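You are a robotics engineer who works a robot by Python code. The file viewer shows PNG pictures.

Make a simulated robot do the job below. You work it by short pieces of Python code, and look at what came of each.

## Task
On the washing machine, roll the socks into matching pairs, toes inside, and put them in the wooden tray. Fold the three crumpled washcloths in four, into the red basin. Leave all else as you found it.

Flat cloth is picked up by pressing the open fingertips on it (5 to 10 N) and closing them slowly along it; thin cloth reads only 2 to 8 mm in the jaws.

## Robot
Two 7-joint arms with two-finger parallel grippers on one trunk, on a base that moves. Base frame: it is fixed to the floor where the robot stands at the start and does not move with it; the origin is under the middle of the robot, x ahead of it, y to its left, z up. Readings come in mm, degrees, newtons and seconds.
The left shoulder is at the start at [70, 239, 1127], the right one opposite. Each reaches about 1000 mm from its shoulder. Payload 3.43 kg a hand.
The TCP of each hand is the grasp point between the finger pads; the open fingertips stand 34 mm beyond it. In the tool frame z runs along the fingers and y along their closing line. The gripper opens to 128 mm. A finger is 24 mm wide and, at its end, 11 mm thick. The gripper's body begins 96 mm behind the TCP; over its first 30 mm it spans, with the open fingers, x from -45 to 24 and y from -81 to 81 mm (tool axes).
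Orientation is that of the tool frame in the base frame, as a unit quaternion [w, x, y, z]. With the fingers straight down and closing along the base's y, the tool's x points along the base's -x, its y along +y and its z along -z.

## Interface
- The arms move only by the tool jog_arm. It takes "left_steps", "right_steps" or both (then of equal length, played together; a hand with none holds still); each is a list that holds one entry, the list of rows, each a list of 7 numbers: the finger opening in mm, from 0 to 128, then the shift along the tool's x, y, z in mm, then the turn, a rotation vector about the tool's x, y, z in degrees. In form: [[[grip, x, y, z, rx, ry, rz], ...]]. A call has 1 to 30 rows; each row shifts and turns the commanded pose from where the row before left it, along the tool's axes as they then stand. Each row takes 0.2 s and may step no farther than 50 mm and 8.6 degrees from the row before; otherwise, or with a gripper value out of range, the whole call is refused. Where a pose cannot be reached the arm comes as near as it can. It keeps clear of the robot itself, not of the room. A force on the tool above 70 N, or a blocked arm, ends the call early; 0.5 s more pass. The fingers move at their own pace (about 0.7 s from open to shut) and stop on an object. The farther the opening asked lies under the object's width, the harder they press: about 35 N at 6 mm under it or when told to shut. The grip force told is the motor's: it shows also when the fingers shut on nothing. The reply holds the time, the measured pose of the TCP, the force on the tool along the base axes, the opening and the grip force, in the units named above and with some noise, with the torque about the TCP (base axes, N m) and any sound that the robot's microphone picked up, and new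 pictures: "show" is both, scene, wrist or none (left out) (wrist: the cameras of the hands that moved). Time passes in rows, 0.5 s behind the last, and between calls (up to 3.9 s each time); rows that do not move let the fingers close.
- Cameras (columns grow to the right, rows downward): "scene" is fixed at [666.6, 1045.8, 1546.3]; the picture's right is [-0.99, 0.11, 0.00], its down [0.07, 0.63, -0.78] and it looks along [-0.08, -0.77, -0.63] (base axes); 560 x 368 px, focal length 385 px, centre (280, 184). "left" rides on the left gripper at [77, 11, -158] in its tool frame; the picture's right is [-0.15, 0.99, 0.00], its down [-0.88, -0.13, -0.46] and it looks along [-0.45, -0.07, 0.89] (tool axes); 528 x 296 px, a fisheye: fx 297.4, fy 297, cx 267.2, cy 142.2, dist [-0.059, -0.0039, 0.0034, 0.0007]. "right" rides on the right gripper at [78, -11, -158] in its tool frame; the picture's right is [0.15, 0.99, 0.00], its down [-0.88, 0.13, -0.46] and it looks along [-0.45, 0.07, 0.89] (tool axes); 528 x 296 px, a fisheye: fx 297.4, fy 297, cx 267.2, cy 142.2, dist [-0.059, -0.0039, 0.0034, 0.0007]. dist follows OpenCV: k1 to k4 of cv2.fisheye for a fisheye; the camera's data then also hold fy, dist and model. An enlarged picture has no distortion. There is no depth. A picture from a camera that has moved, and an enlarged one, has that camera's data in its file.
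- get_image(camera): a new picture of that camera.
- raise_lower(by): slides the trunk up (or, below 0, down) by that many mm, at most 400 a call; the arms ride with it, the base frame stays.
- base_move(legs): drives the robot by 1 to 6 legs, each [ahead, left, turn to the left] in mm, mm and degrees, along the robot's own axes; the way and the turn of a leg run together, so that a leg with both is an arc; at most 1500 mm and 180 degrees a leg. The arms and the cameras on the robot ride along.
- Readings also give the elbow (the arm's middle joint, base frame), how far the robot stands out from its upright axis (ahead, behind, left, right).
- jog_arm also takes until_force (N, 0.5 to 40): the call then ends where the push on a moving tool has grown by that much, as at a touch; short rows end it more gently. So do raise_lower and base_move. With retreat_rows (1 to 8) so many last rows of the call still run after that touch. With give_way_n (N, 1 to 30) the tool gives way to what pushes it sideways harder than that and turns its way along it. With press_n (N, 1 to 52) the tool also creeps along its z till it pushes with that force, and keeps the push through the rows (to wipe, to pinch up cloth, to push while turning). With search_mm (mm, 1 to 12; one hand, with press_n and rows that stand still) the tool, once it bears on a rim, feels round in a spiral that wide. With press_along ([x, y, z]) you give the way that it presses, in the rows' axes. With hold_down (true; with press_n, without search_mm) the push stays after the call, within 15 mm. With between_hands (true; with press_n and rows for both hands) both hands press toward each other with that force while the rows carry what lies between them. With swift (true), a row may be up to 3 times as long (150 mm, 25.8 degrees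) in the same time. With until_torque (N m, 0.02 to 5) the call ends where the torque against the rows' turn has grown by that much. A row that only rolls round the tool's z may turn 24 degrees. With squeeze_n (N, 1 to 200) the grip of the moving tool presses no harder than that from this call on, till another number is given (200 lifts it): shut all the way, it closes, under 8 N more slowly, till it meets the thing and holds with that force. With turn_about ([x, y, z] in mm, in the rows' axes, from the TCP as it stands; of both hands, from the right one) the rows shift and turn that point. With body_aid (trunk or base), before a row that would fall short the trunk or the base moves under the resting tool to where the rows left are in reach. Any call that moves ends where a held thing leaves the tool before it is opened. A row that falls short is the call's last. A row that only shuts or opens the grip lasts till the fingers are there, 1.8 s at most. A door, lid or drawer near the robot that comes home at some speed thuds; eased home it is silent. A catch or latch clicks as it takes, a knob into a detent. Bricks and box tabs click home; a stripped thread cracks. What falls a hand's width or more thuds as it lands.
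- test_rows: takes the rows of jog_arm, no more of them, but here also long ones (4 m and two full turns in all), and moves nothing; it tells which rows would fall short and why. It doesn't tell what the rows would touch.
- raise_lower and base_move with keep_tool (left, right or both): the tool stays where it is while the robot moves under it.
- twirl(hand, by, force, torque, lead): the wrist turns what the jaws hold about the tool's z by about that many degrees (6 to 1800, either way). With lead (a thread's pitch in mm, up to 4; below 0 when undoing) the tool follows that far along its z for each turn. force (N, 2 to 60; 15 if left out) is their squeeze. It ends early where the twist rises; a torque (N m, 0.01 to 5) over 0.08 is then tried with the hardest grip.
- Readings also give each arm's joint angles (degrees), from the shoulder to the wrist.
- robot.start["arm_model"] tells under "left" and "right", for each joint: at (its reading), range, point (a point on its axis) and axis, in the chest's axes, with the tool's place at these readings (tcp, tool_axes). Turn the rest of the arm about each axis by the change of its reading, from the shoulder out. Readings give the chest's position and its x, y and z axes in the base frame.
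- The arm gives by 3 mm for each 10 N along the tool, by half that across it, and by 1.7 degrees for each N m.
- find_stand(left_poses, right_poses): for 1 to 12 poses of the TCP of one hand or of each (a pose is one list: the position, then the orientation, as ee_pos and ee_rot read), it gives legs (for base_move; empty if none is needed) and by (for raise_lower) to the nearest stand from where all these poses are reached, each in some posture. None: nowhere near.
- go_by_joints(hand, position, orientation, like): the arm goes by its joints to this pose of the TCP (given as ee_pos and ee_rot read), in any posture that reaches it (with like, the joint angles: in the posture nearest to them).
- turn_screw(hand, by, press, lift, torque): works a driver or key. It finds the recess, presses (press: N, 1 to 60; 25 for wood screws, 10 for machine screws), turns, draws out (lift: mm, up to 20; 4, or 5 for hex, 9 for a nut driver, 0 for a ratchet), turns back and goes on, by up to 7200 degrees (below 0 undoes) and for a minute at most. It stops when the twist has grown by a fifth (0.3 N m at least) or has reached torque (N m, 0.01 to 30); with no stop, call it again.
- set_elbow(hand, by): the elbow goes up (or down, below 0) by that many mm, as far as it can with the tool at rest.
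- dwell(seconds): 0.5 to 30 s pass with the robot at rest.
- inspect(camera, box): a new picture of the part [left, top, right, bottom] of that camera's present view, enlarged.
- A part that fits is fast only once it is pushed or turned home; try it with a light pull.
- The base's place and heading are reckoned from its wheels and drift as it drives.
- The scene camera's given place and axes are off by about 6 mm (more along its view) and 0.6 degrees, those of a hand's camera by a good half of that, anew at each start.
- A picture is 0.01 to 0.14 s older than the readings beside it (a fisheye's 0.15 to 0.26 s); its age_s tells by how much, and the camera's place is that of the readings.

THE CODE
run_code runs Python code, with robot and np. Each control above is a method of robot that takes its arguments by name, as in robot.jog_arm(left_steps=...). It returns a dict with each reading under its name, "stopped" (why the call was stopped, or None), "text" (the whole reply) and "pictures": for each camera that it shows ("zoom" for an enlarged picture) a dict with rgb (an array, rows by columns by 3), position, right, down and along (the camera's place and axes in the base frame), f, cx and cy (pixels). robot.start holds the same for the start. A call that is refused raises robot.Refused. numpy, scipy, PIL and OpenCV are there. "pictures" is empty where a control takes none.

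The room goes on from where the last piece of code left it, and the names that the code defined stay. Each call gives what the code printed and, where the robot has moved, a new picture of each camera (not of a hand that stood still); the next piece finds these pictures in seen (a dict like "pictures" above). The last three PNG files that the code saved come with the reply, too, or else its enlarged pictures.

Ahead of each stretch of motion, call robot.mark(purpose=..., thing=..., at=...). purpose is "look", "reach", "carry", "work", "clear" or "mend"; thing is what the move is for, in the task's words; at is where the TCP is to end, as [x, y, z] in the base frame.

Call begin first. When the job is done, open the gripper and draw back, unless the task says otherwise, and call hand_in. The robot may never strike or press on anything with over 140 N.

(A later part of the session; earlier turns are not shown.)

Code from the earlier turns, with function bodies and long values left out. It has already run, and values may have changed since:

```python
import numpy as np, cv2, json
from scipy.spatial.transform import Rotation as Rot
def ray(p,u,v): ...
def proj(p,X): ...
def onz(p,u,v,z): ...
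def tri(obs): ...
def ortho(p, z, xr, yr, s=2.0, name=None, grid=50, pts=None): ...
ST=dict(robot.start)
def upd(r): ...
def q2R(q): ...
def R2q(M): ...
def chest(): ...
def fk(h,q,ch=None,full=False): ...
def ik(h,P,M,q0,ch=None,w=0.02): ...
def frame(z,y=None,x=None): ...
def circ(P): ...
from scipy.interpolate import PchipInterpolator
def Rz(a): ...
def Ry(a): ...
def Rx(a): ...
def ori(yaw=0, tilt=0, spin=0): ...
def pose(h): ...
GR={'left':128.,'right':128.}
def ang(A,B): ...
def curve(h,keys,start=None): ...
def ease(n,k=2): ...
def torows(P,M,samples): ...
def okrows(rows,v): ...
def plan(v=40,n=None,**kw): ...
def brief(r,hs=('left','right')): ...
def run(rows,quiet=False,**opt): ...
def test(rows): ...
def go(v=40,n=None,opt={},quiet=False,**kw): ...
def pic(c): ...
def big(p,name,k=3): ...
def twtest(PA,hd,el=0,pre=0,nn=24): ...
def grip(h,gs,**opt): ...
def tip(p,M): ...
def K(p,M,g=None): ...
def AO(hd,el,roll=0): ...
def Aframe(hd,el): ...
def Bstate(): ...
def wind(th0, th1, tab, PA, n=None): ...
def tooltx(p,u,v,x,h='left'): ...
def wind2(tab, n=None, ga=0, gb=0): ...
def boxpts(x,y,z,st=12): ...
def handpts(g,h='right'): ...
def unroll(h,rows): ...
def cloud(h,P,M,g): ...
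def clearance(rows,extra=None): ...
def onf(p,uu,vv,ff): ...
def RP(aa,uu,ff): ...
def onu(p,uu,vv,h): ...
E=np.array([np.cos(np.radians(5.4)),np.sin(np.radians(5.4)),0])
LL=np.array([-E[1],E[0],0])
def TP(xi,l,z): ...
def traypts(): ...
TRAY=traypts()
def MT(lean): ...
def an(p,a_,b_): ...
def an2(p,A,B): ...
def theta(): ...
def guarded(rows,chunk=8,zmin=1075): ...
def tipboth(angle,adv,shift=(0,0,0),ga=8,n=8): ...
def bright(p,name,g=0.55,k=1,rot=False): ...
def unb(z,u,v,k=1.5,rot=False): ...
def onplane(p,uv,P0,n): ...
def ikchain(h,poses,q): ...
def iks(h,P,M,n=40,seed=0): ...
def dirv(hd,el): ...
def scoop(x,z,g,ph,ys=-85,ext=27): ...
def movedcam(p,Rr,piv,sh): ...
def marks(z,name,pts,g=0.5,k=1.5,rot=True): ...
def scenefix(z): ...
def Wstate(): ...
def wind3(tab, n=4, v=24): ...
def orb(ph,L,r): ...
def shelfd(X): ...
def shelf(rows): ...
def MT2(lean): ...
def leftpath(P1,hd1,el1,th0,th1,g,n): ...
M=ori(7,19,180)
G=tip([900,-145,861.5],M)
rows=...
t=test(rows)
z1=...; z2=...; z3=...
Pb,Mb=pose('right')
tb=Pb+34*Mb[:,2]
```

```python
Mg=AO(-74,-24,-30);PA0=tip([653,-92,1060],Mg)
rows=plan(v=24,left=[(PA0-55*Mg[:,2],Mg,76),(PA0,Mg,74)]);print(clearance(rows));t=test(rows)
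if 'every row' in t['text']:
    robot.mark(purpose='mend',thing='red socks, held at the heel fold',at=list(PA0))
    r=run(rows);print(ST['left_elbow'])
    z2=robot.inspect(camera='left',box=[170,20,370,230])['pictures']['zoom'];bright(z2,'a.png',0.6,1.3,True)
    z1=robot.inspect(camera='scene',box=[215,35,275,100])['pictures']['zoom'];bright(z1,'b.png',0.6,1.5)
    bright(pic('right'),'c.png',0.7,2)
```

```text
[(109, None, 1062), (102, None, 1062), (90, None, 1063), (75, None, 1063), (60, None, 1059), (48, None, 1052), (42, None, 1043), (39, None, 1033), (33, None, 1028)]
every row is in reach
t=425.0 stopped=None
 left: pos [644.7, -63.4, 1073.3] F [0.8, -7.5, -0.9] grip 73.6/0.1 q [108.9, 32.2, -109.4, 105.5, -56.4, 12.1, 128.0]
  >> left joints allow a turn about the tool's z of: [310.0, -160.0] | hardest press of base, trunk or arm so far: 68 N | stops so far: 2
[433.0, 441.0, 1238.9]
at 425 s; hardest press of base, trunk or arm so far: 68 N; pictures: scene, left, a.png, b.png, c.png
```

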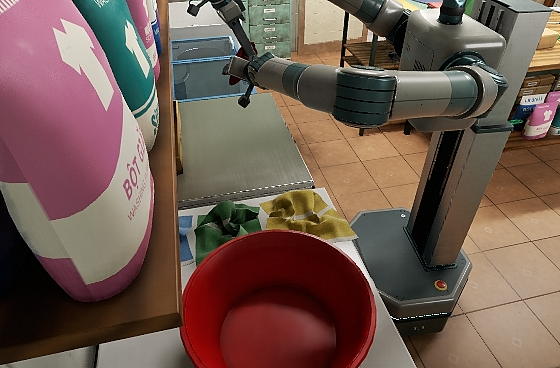

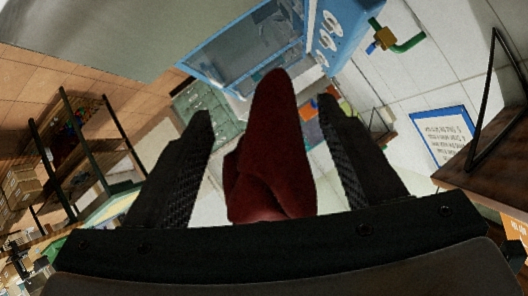

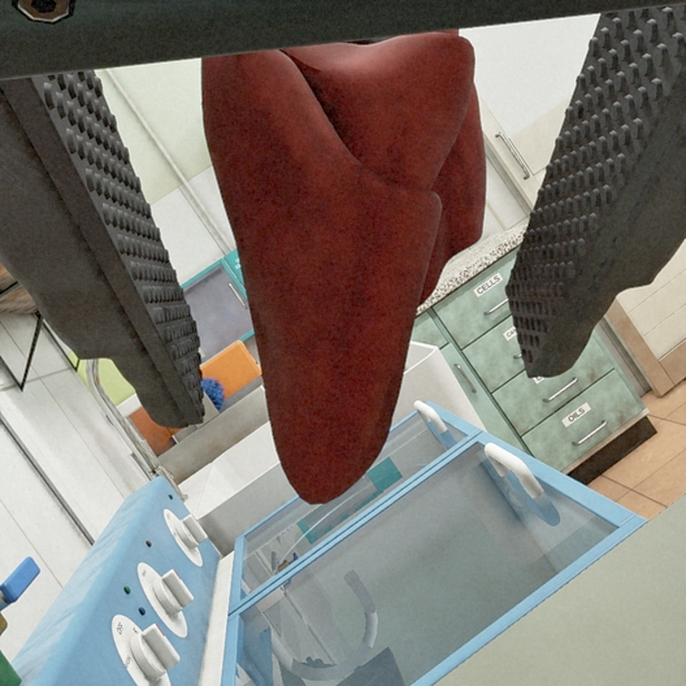

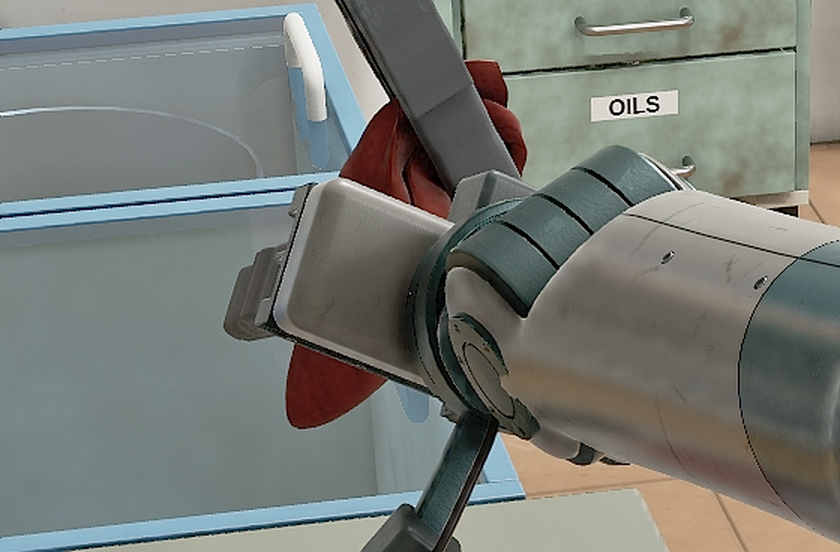

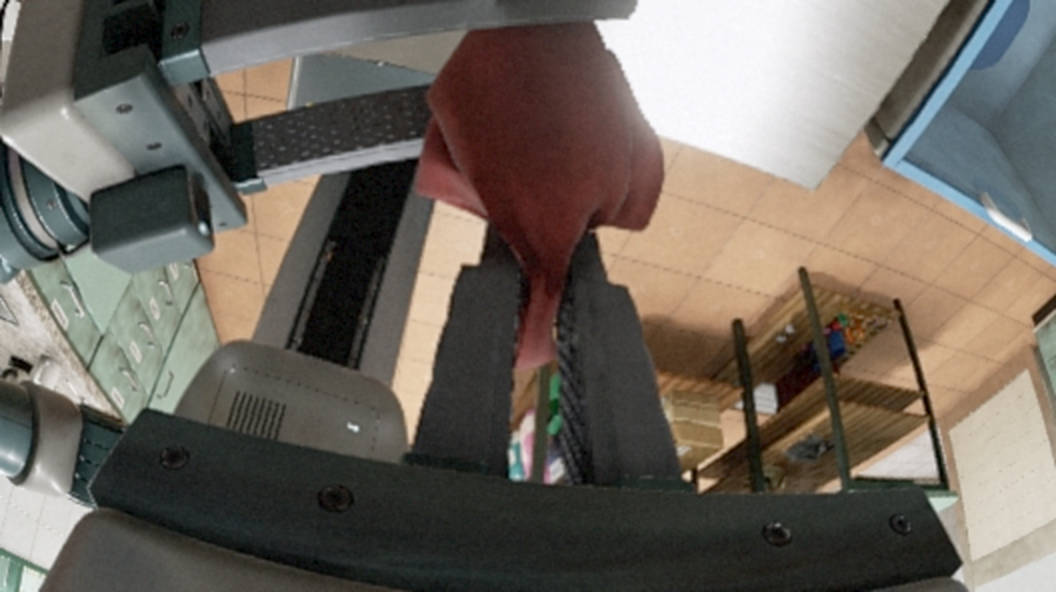

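```python
r=run({'left':[[30,-4,0,0,0,0,0],[0,0,0,0,0,0,0]]},squeeze_n=6)
if 5<ST['left_grip_width']<25:
    Pb,Mb=pose('right');Pa,Ma=pose('left')
    r=run({'right':[[70,0,0,0,0,0,0]]},quiet=True);GR['right']=76
    M1=frame(dirv(115,-66),x=[0.75,0.55,0.1])
    rows=plan(v=24,right=[(Pb-26*Mb[:,2],Mb,80),(np.array([618,-125,1190.]),M1,84)],left=[(Pa+[-4,0,-8],AO(-75,-20,-8),0)])
    print(len(rows['left']),shelf(rows)['right'],clearance(rows));t=test(rows)
    if 'every row' in t['text']:
        robot.mark(purpose='mend',thing='red socks, cuff let go for a flat grip',at=[618,-125,1190])
        r=run(rows)
    z2=robot.inspect(camera='left',box=[110,20,320,235])['pictures']['zoom'];bright(z2,'a.png',0.5,1.5,True)
    z1=robot.inspect(camera='scene',box=[215,35,275,100])['pictures']['zoom'];bright(z1,'b.png',0.6,1.5)
    bright(pic('right'),'c.png',0.8,2)
```

```text
t=429.7 stopped=None
 left: pos [642.9, -64.7, 1076.6] F [1.0, -7.7, -0.9] grip 8.9/6.7 q [109.2, 32.1, -109.3, 105.5, -55.8, 12.5, 127.9]
  >> left joints allow a turn about the tool's z of: [310.0, -160.0] | hardest press of base, trunk or arm so far: 68 N | stops so far: 2
10 [48, 44, 54, 62, 70, 79, 89, 100, 108, 112] [(30, None, 1046), (35, None, 1044), (44, None, 1040), (44, None, 1036), (47, None, 1032), (53, None, 1029), (61, None, 1026), (69, None, 1023), (76, None, 1021), (79, None, 1020)]
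every row is in reach
t=433.8 stopped=None
 right: pos [617.8, -124.2, 1190.0] F [0.5, 1.4, -0.1] grip 82.8/0.0 q [123.0, 29.3, -103.2, 75.4, -41.3, 91.7, 9.5]
 left: pos [639.1, -65.4, 1068.2] F [1.2, -7.9, -1.0] grip 8.9/6.8 q [106.4, 33.2, -109.1, 106.8, -46.7, 7.8, 137.2]
  >> left joints allow a turn about the tool's z of: [330.0, -150.0] | right joints allow a turn about the tool's z of: [180.0, -190.0] | hardest press of base, trunk or arm so far: 68 N | stops so far: 2
at 434 s; hardest press of base, trunk or arm so far: 68 N; pictures: scene, right, left, a.png, b.png, c.png
```

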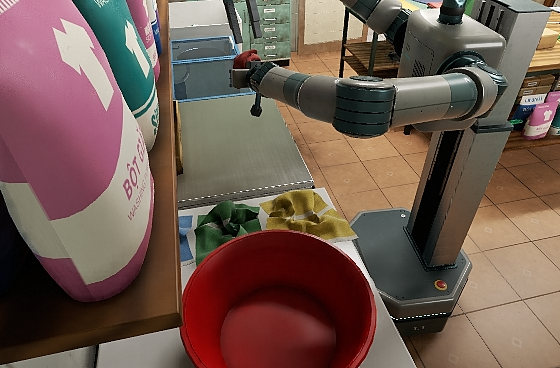

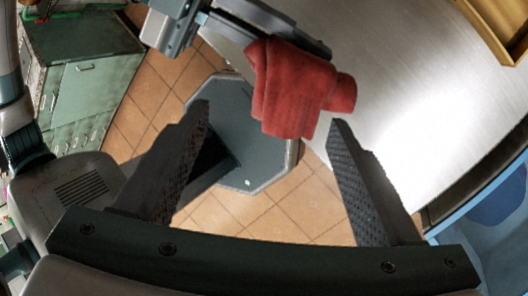

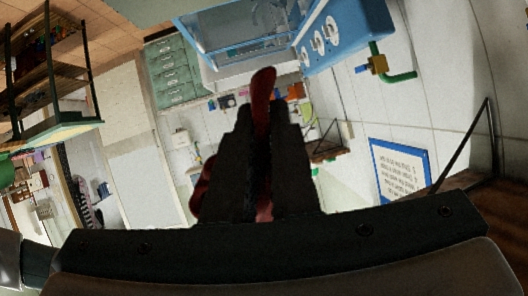

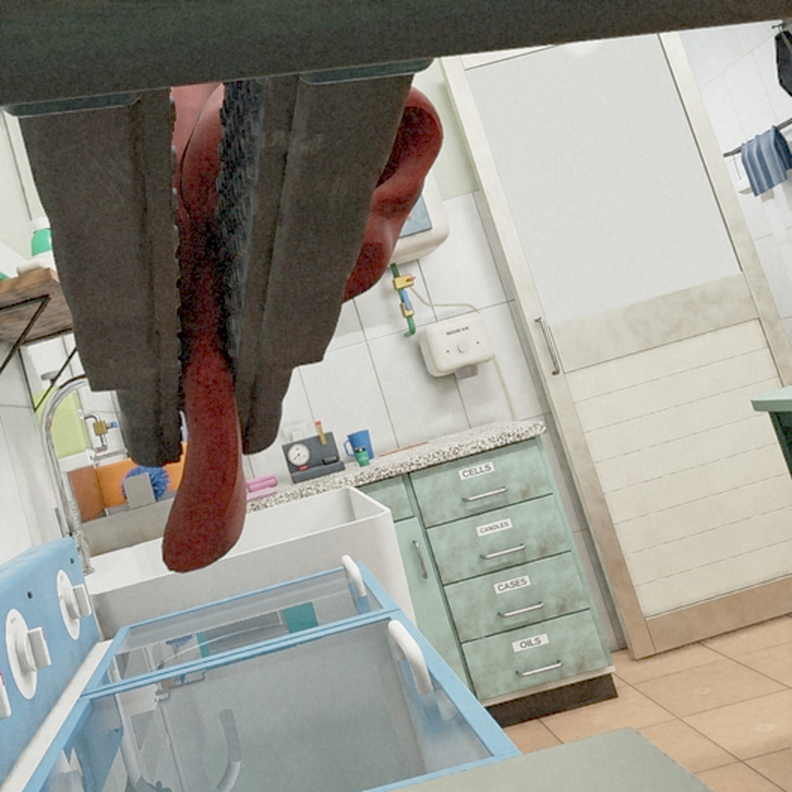

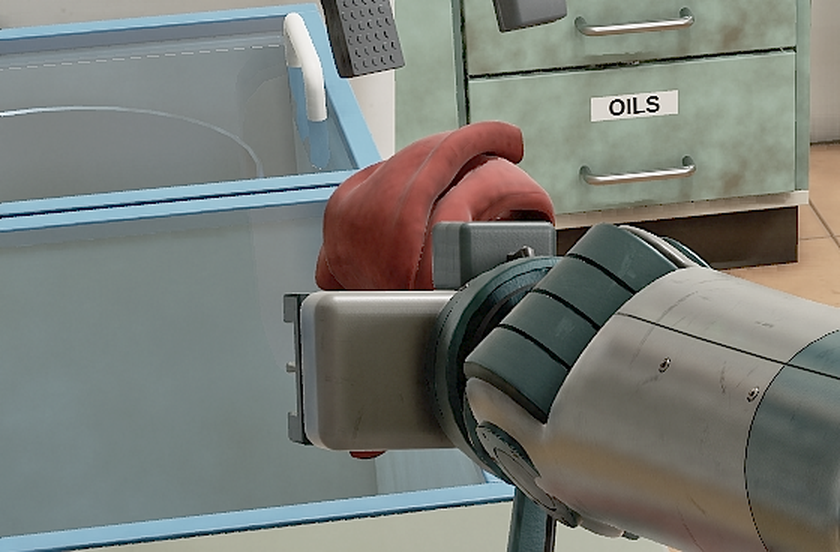

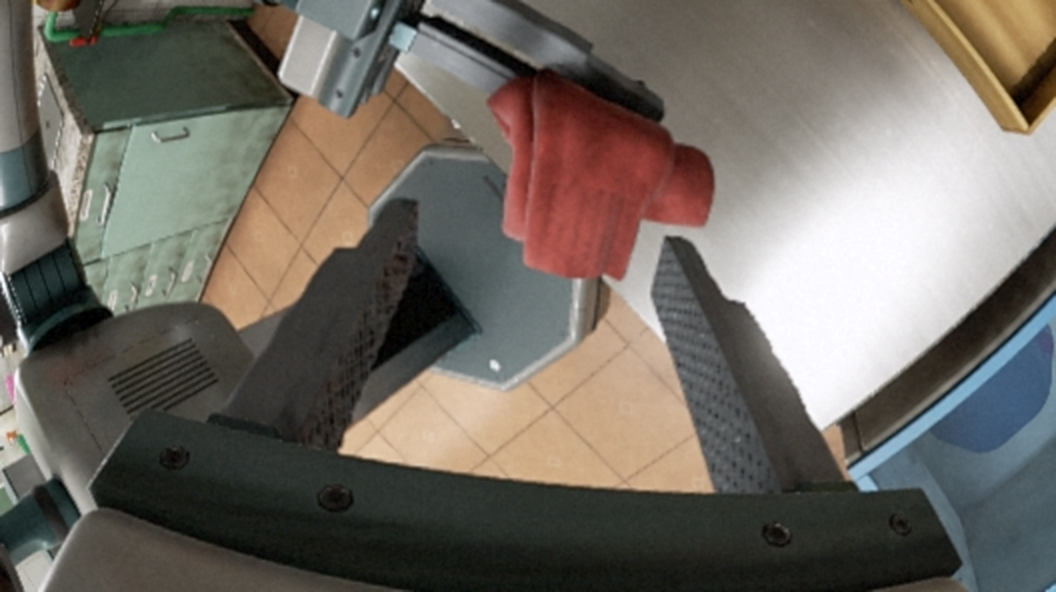

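```python
Me=AO(98,-8,150);pre=np.array([606,-192,1088.])
rows=plan(v=36,right=[([612,-172,1140],frame(dirv(105,-38),x=[0.55,0.45,0.7]),84),(pre,Me,84)]);print(len(rows['right']),shelf(rows)['right'],clearance(rows));t=test(rows)
if 'every row' in t['text'] and min(c[0] for c in clearance(rows))>30:
    robot.mark(purpose='mend',thing='red socks, flat grip on both cuffs',at=list(pre))
    r=run(rows);print(ST['right_elbow'])
    pr=pic('right');bright(pr,'a.png',0.7,2)
    z3=robot.inspect(camera='right',box=[190,10,380,180])['pictures']['zoom'];bright(z3,'b.png',0.6,1.6)
    z1=robot.inspect(camera='scene',box=[225,35,275,85])['pictures']['zoom'];bright(z1,'c.png',0.6,1.5)
```

```text
11 [116, 123, 131, 138, 139, 138, 148, 163, 184, 196, 203] [(81, None, 1019), (77, None, 1019), (72, None, 1019), (67, None, 1019), (63, None, 1019), (58, None, 1019), (56, None, 1019), (54, None, 1019), (53, None, 1019), (52, None, 1019), (52, None, 1019)]
every row is in reach
t=437.8 stopped=None
 right: pos [605.3, -190.6, 1087.4] F [0.6, 3.2, 1.2] grip 82.8/0.1 q [83.0, 55.9, -80.0, 89.5, -14.4, 65.9, -51.6]
  >> right joints allow a turn about the tool's z of: [260.0, -160.0] | hardest press of base, trunk or arm so far: 68 N | stops so far: 2
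[334.0, -577.0, 1099.9]
at 438 s; hardest press of base, trunk or arm so far: 68 N; pictures: scene, right, a.png, b.png, c.png
```

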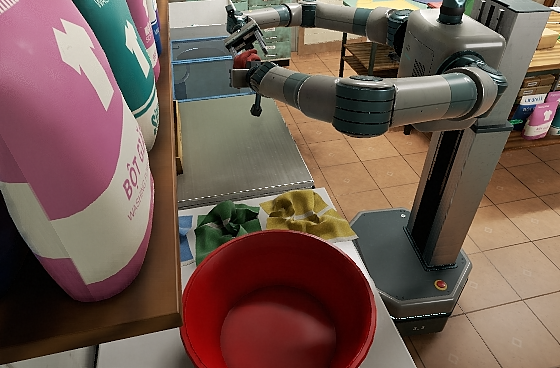

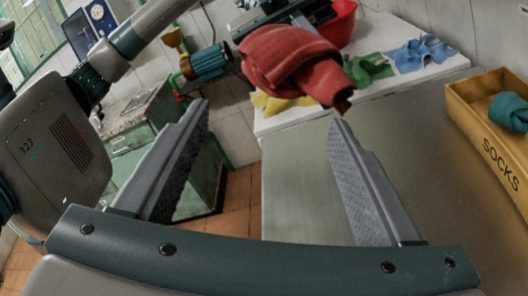

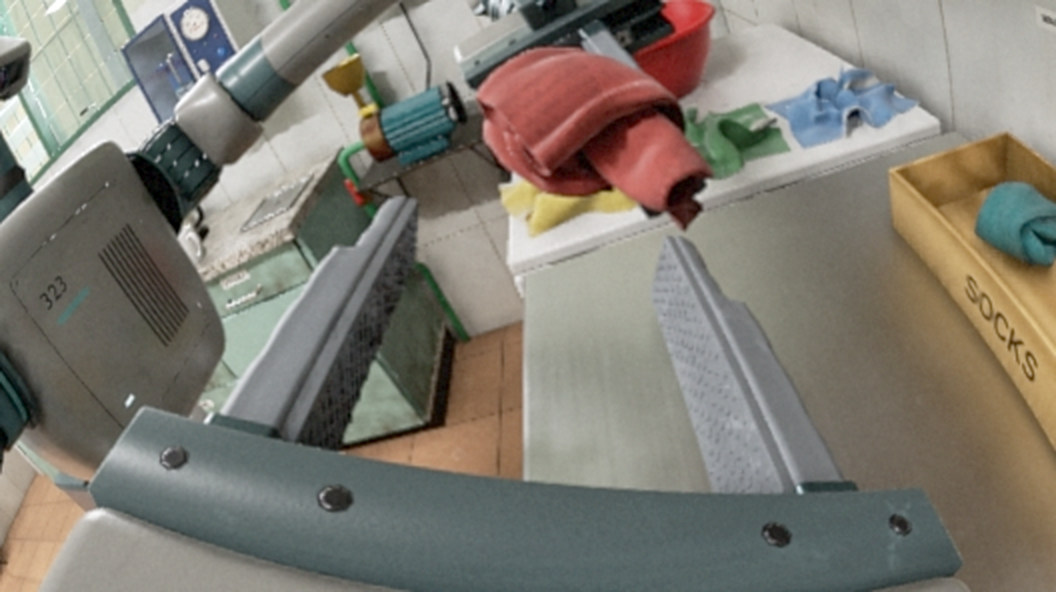

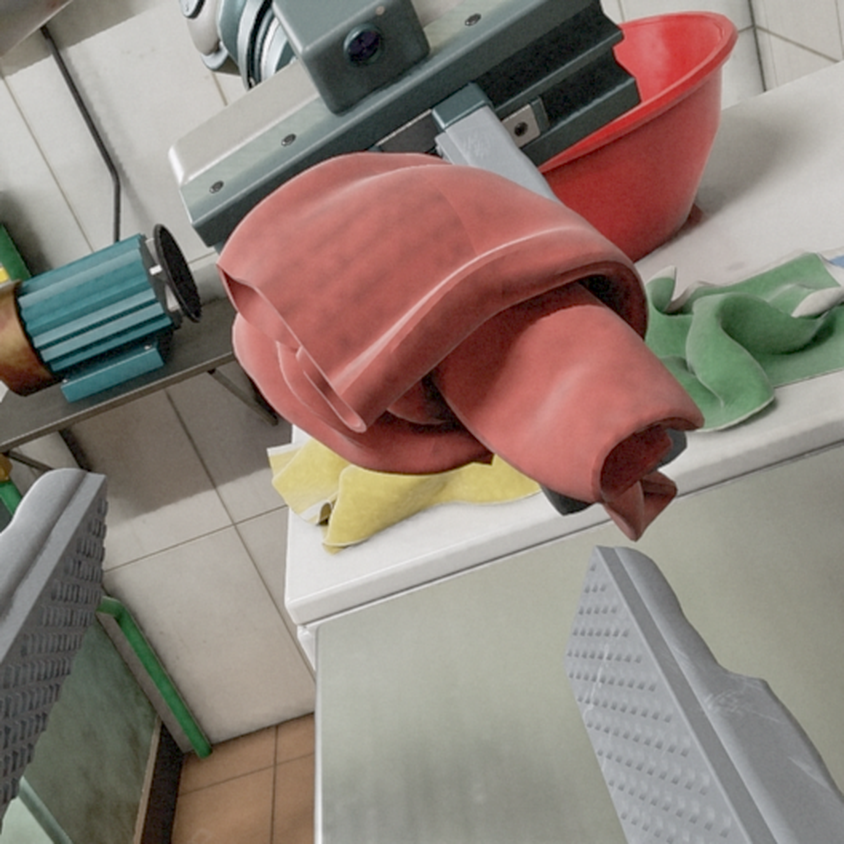

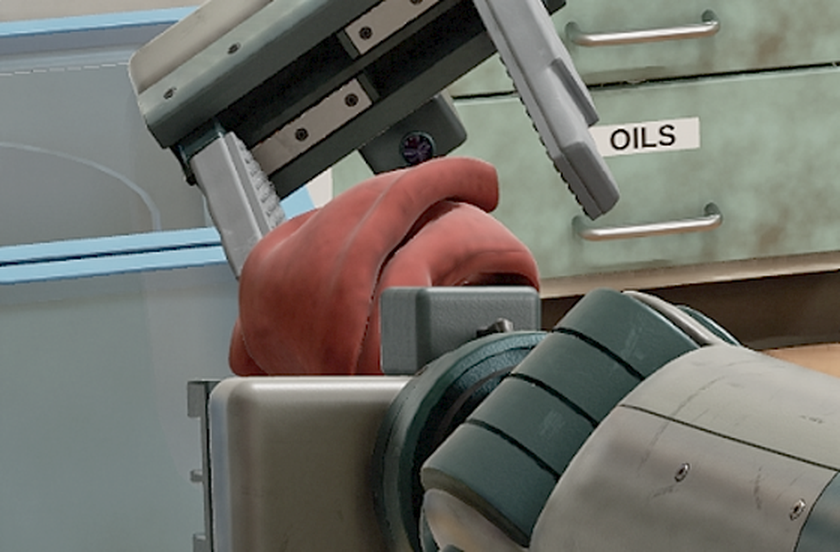

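```python
Pa,Ma=pose('left')
robot.mark(purpose='mend',thing='red socks, inner cuff let down',at=list(Pa+[6,0,18]))
rows={'left':leftpath(Pa+[6,0,18],-75,-16,-8,-70,0,10)};print(clearance(rows));t=test(rows)
r=run(rows);THN=-70
z3=robot.inspect(camera='right',box=[170,10,380,200])['pictures']['zoom'];bright(z3,'a.png',0.6,1.6)
z2=robot.inspect(camera='left',box=[90,20,320,235])['pictures']['zoom'];bright(z2,'b.png',0.5,1.5,True)
z1=robot.inspect(camera='scene',box=[225,35,285,95])['pictures']['zoom'];bright(z1,'c.png',0.6,1.5)
```

```text
[(50, None, 1018), (50, None, 1018), (50, None, 1018), (51, None, 1018), (51, None, 1018), (51, None, 1018), (51, None, 1018), (51, None, 1018), (52, None, 1018), (52, None, 1018)]
every row is in reach
t=441.2 stopped=None
 left: pos [645.0, -65.6, 1086.0] F [1.1, -9.1, -1.6] grip 8.6/6.4 q [95.0, 35.4, -92.9, 105.6, -67.8, 15.6, 91.0]
  >> left joints allow a turn about the tool's z of: [270.0, -210.0] | hardest press of base, trunk or arm so far: 68 N | stops so far: 2
at 441 s; hardest press of base, trunk or arm so far: 68 N; pictures: scene, left, a.png, b.png, c.png
```

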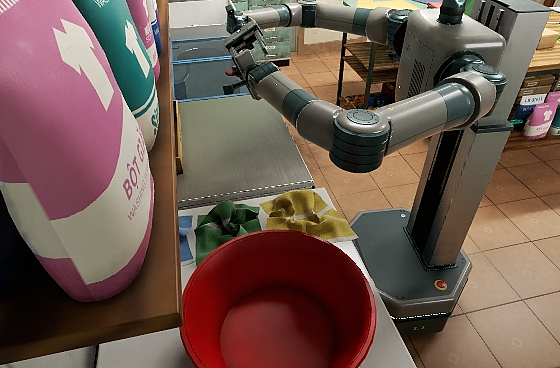

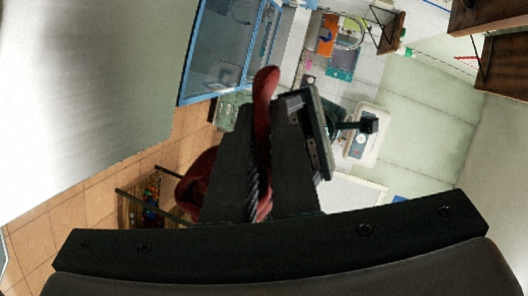

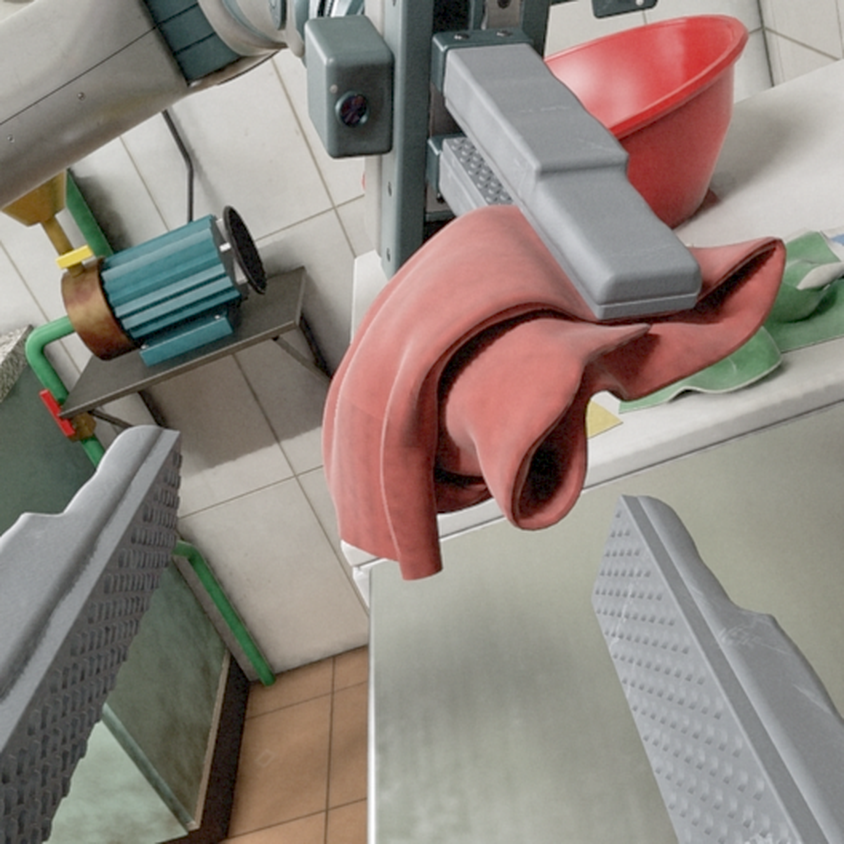

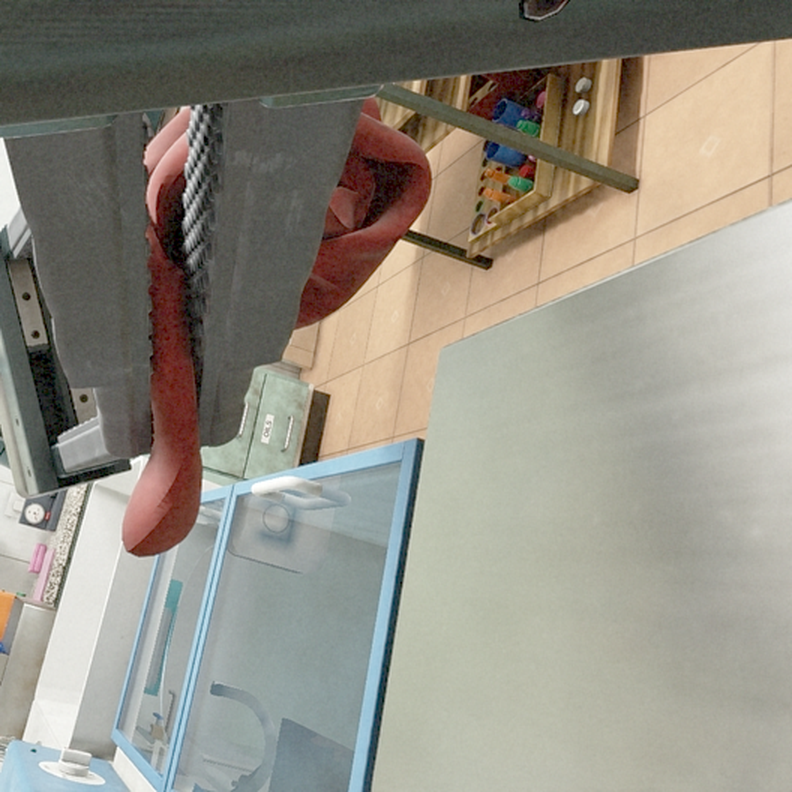

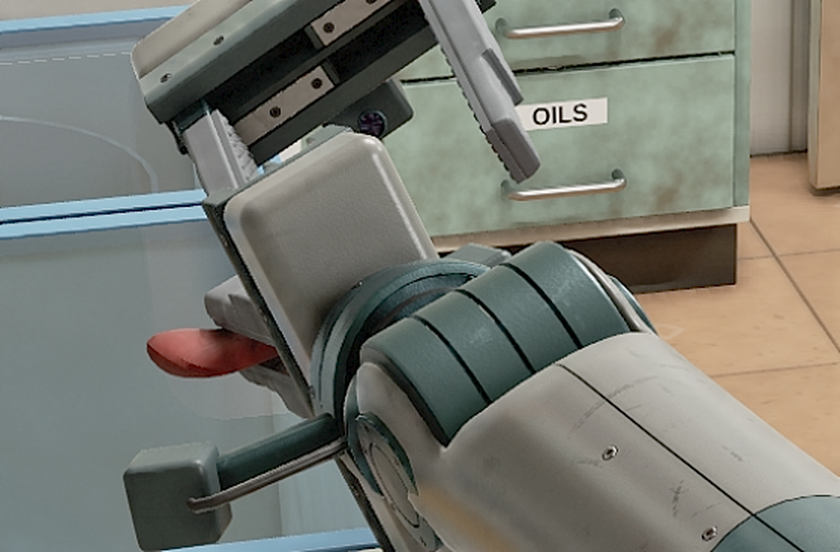

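```python
def lefttab(tab,n=6,v=24):
    tab=np.array(tab,float);F=PchipInterpolator(tab[:,0],tab[:,1:])
    while True:
        s=[]
        for w in ease(n):
            x,y,z,th,hd,el,g=F(tab[0,0]+w*(tab[-1,0]-tab[0,0]));s.append((np.array([x,y,z]),AO(hd,el,th),g))
        rows=torows(*pose('left'),s)
        if okrows(rows,v): return rows
        n+=1
w0=Wstate();print(np.round(w0).tolist(),ST['left_elbow'])
rl=lefttab([[0,*w0[:6],0],[1,672,-45,1010,-150,-75,-27,0],[1.5,668,-42,950,-190,-75,-31,0]])
n=len(rl)
rr=plan(n=n,v=40,right=[([625,-215,1110],frame(dirv(85,-50),x=[-0.2,0.75,0.6]),84),([640,-200,1060],ori(25,24,-25),84)])['right']
rl=lefttab([[0,*w0[:6],0],[1,672,-45,1010,-150,-75,-27,0],[1.5,668,-42,950,-190,-75,-31,0]],n=len(rr))
rows={'left':rl,'right':rr};print(len(rl),len(rr),shelf(rows),clearance(rows));t=test(rows)
for th in(-190,-222):
    q,e=ik('left',np.array([650,-42,920.]),AO(-75,-31,th),[110,35,-120,100,-60,0,-50]);print(q,e,fk('left',q,full=True)[2][3].round())
```

```text
[645.0, -66.0, 1086.0, -70.0, -75.0, -16.0, 75.0, 18.0, -66.0, 98.0, -8.0, 150.0] [437.0, 460.0, 1157.0]
20 20 {'left': [180, 172, 162, 155, 149, 146, 145, 146, 149, 154, 157, 161, 166, 173, 179, 182, 188, 194, 200, 203], 'right': [201, 194, 179, 177, 173, 174, 173, 176, 172, 164, 159, 157, 157, 161, 166, 174, 184, 197, 208, 213]} [(54, None, 1026), (58, None, 1029), (65, None, 1028), (74, None, 1027), (83, None, 1019), (93, None, 1012), (100, None, 1005), (105, None, 999), (106, None, 994), (108, None, 990), (109, None, 987), (110, None, 985), (111, None, 980), (112, None, 972), (113, None, 963), (114, None, 954), (115, None, 944), (115, None, 933), (115, None, 925), (114, None, 921)]
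every row is in reach
[  98.7   30.5 -116.2  101.2  -52.4   10.1  -47.1] 0.0 [ 453.  431. 1170.]
[  95.8   31.6 -112.   101.2  -63.    12.9  -70.4] 0.0 [ 451.  437. 1153.]
at 441 s; hardest press of base, trunk or arm so far: 68 N; pictures: scene
```

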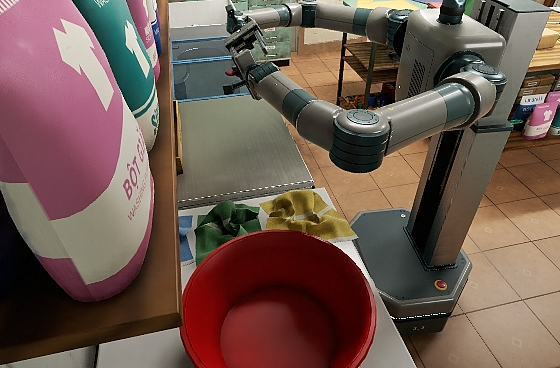

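```python
robot.mark(purpose='mend',thing='red socks, set down to even up the cuffs',at=[668,-42,950])
ok=guarded(rows,chunk=10,zmin=1080);THN=-190;print(ok,ST['right_joint angles'])
pr=pic('right');bright(pr,'a.png',0.8,2,True)
z1=robot.inspect(camera='scene',box=[200,70,290,160])['pictures']['zoom'];bright(z1,'c.png',0.6,1.5)
bright(pic('left'),'b.png',0.8,2)
```

```text
10 [442.0, 454.0, 1108.0] [86.5, 34.4, -83.5, 100.6, -76.7, 30.8, 32.9] [0.5, -7.9, -1.1] [0.3, 1.9, 0.9]
20 [440.0, 447.0, 1060.0] [79.0, 33.3, -81.8, 99.4, -84.9, 35.8, -26.5] [0.9, -7.0, -1.0] [-0.3, 0.4, 2.1]
True [106.7, 46.1, -89.0, 109.6, -90.4, 79.6, -115.1]
at 447 s; hardest press of base, trunk or arm so far: 68 N; pictures: scene, right, left, a.png, c.png, b.png
```

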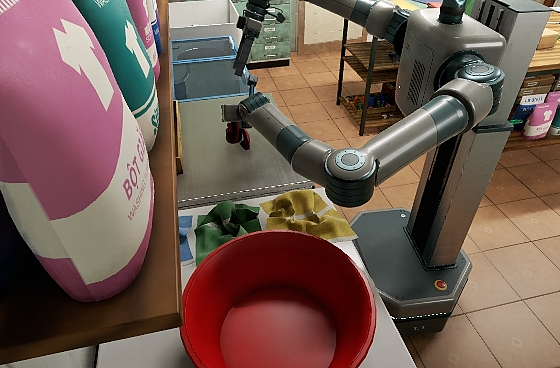

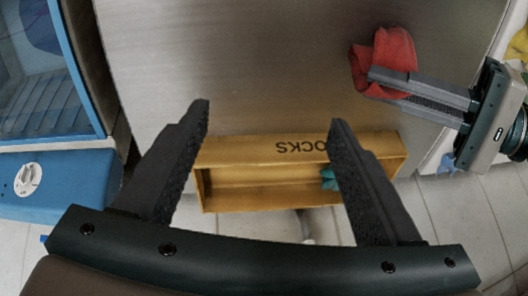

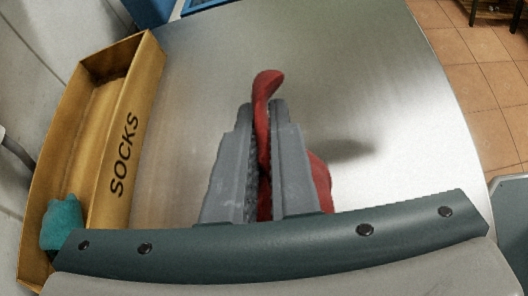

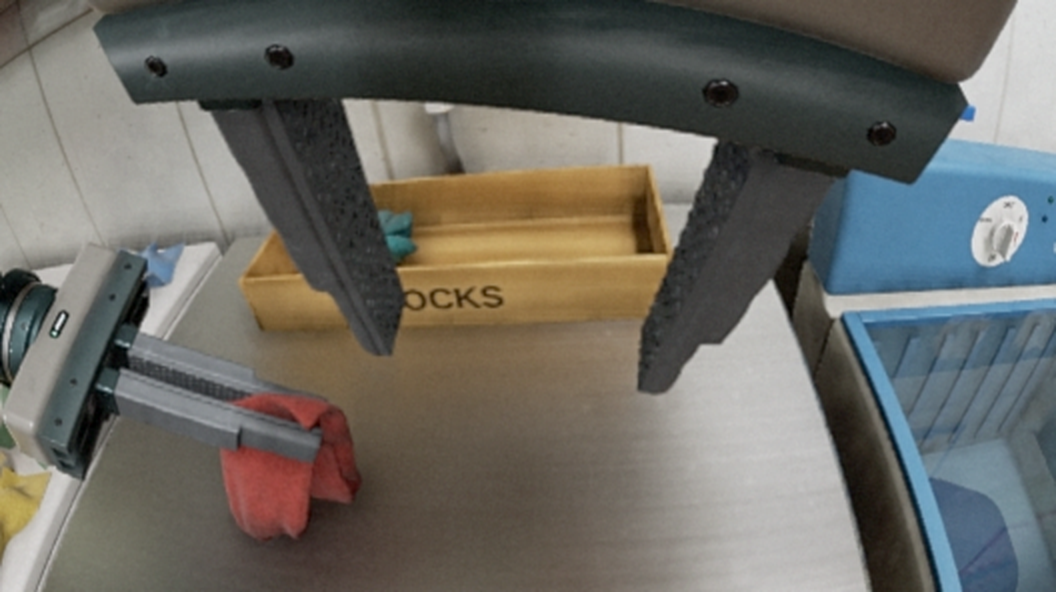

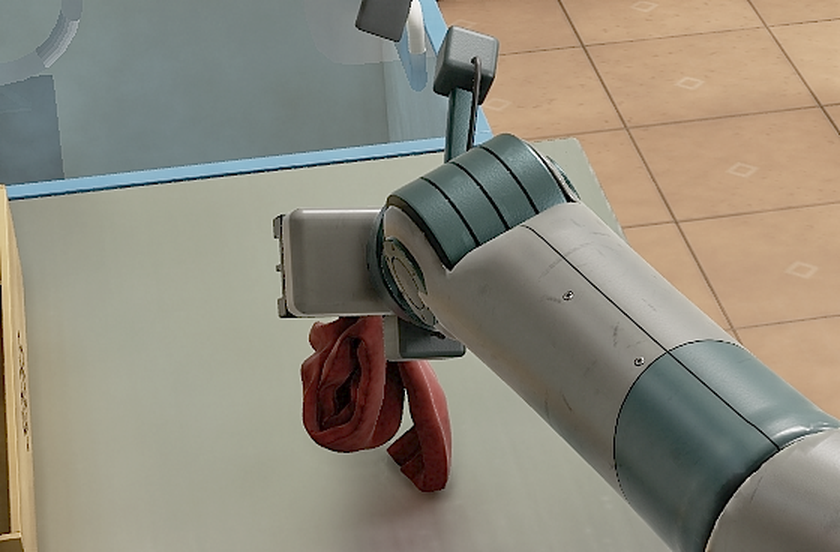

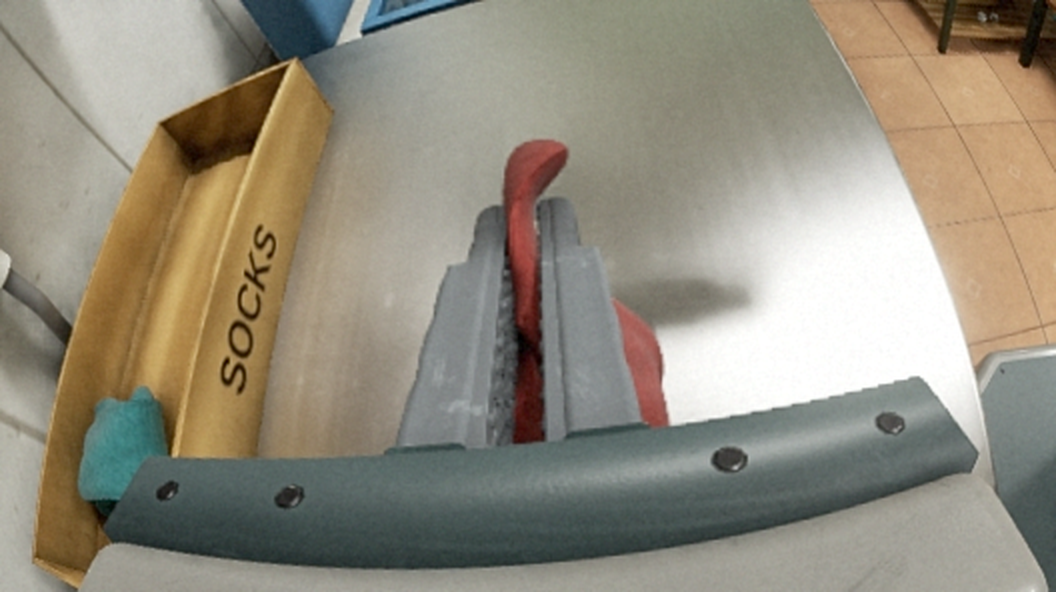

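```python
z1=robot.inspect(camera='scene',box=[218,112,258,152])['pictures']['zoom'];bright(z1,'a.png',0.5,2)
z3=robot.inspect(camera='right',box=[335,10,435,115])['pictures']['zoom'];bright(z3,'b.png',0.7,1.5,True)
print(pose('left'))
```

```text
(array([667.4, -40.5, 950.8]), array([[-0.03453036, -0.97416775,  0.22317001],
       [-0.53853433, -0.16997313, -0.82528172],
       [ 0.84189574, -0.14868198, -0.51875354]]))
at 447 s; hardest press of base, trunk or arm so far: 68 N; pictures: a.png, b.png
```

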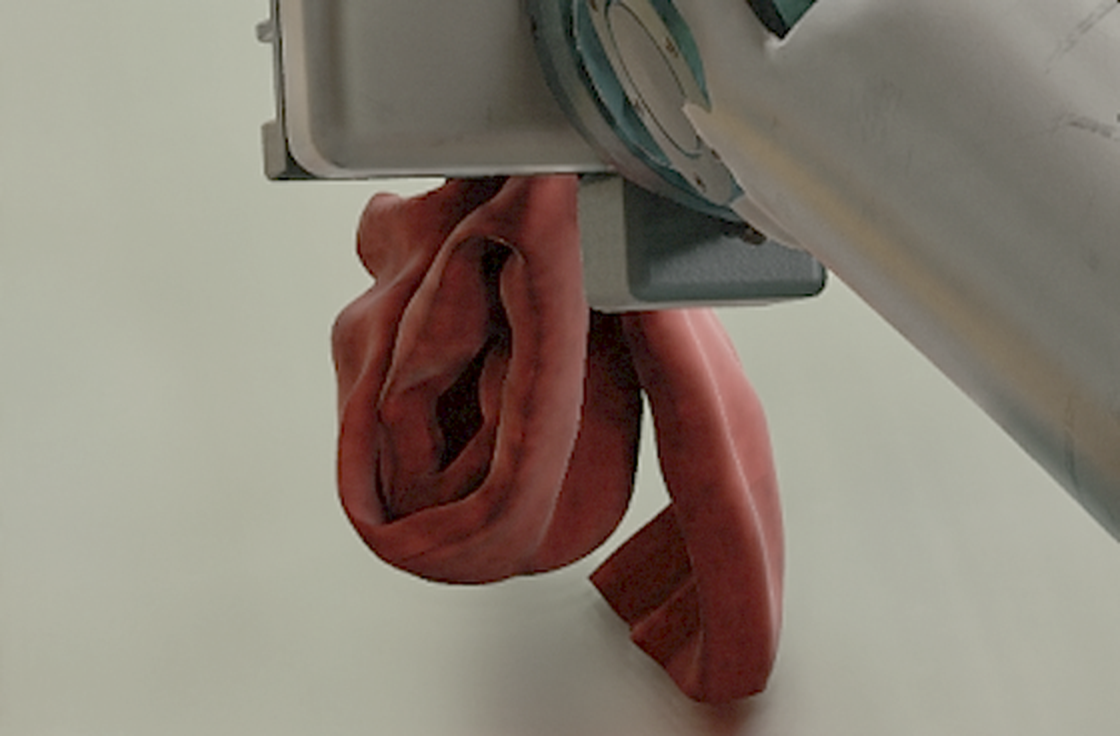

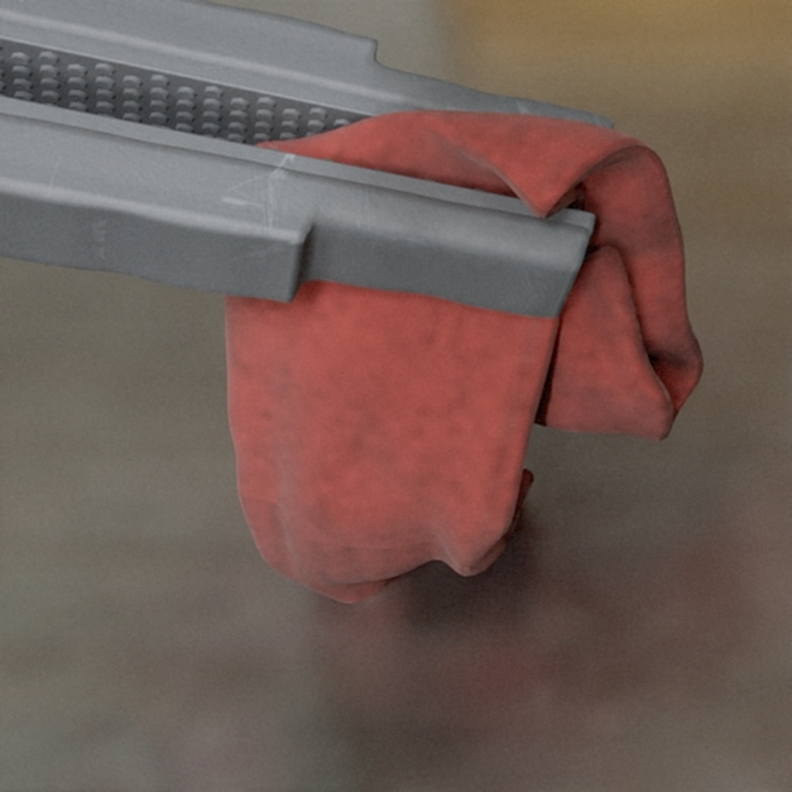

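```python
robot.mark(purpose='mend',thing='red socks, set down to even up the cuffs',at=[606,-42,905])
r=upd(robot.set_elbow(hand='left',by=150));print(ST['left_elbow'],ST['left_joint angles'])
w0=Wstate()
rl=lefttab([[0,*w0[:6],0],[1,662,-41,924,-190,-75,-31,0],[2,632,-44,912,-192,-75,-31,0],[3,604,-48,905,-194,-75,-31,0]],v=12)
rows={'left':rl};print(len(rl),clearance(rows));t=test(rows)
if 'every row' in t['text']:
    r=run(rows);print(ST['left_elbow'])
    z1=robot.inspect(camera='scene',box=[222,115,282,165])['pictures']['zoom'];bright(z1,'a.png',0.5,1.7)
    bright(pic('right'),'b.png',0.8,2,True)
```

```text
[450.0, 422.0, 1208.0] [104.3, 29.2, -119.7, 99.4, -32.8, 11.1, -62.3]
10 [(118, None, 917), (124, None, 909), (131, None, 899), (136, None, 893), (140, None, 887), (141, None, 883), (143, None, 880), (145, None, 877), (146, None, 876), (147, None, 875)]
every row is in reach
t=451.1 stopped=None
 left: pos [604.8, -47.9, 905.2] F [1.3, -7.1, -1.2] grip 8.6/5.8 q [104.7, 28.4, -127.0, 110.2, -36.7, -1.9, -63.8]
  >> left joints allow a turn about the tool's z of: [160.0, -360.0] | hardest press of base, trunk or arm so far: 68 N | stops so far: 2
[452.0, 419.0, 1208.0]
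at 451 s; hardest press of base, trunk or arm so far: 68 N; pictures: scene, left, a.png, b.png
```

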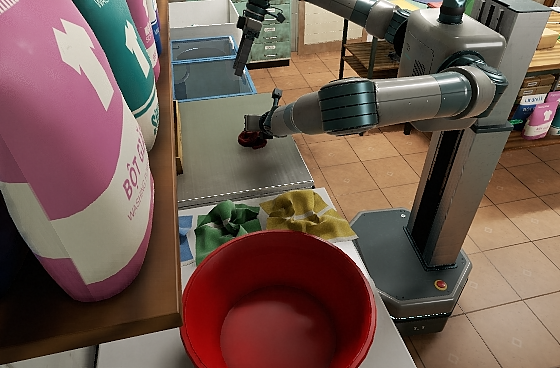

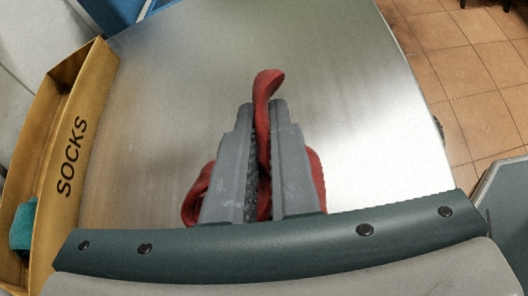

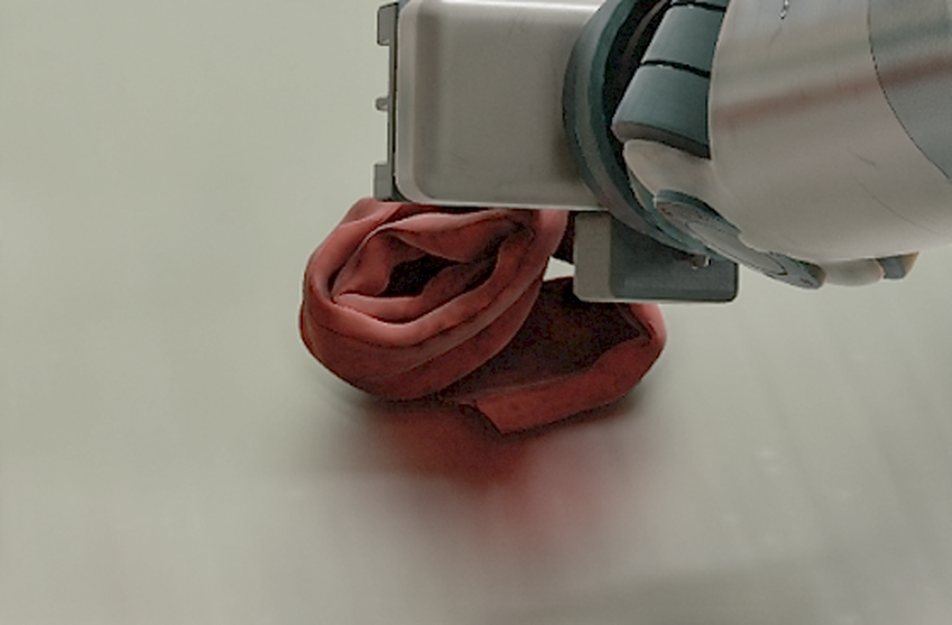

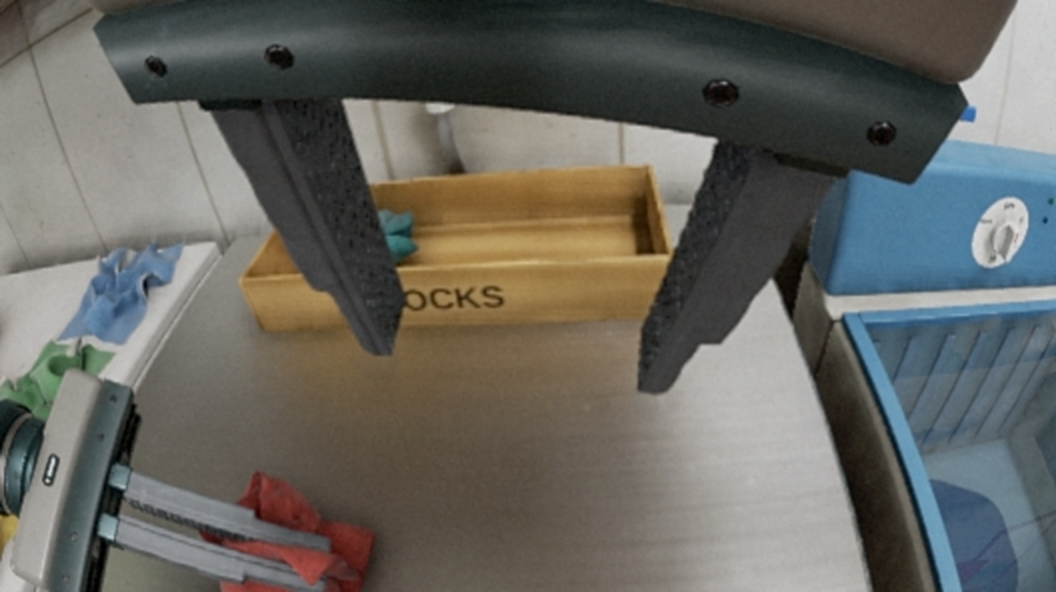

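```python
robot.mark(purpose='mend',thing='red socks, inner cuff freed',at=[668,-36,908])
w0=Wstate()
rl=lefttab([[0,*w0[:6],0],[1,625,-45,911,-187,-75,-31,0],[2,646,-42,909,-180,-75,-31,0]],v=12,n=4)
r=run({'left':rl},quiet=True)
z1=robot.inspect(camera='scene',box=[212,112,272,162])['pictures']['zoom'];bright(z1,'a.png',0.5,1.7)
r=run({'left':[[30,0,-10,0,0,0,0],[56,0,-13,0,0,0,0],[70,0,-7,0,0,0,0],[70,0,0,0,0,0,0]]});THN=-180
z1=robot.inspect(camera='scene',box=[205,112,270,165])['pictures']['zoom'];bright(z1,'b.png',0.5,1.7)
bright(pic('left'),'c.png',0.8,2)
```

```text
t=453.6 stopped=None
 left: pos [674.2, -33.9, 908.9] F [0.3, -7.2, -1.3] grip 70.6/0.1 q [99.0, 29.5, -118.6, 97.0, -31.1, 11.0, -58.9]
  >> left joints allow a turn about the tool's z of: [150.0, -320.0] | hardest press of base, trunk or arm so far: 68 N | stops so far: 2
at 454 s; hardest press of base, trunk or arm so far: 68 N; pictures: scene, left, a.png, b.png, c.png
```

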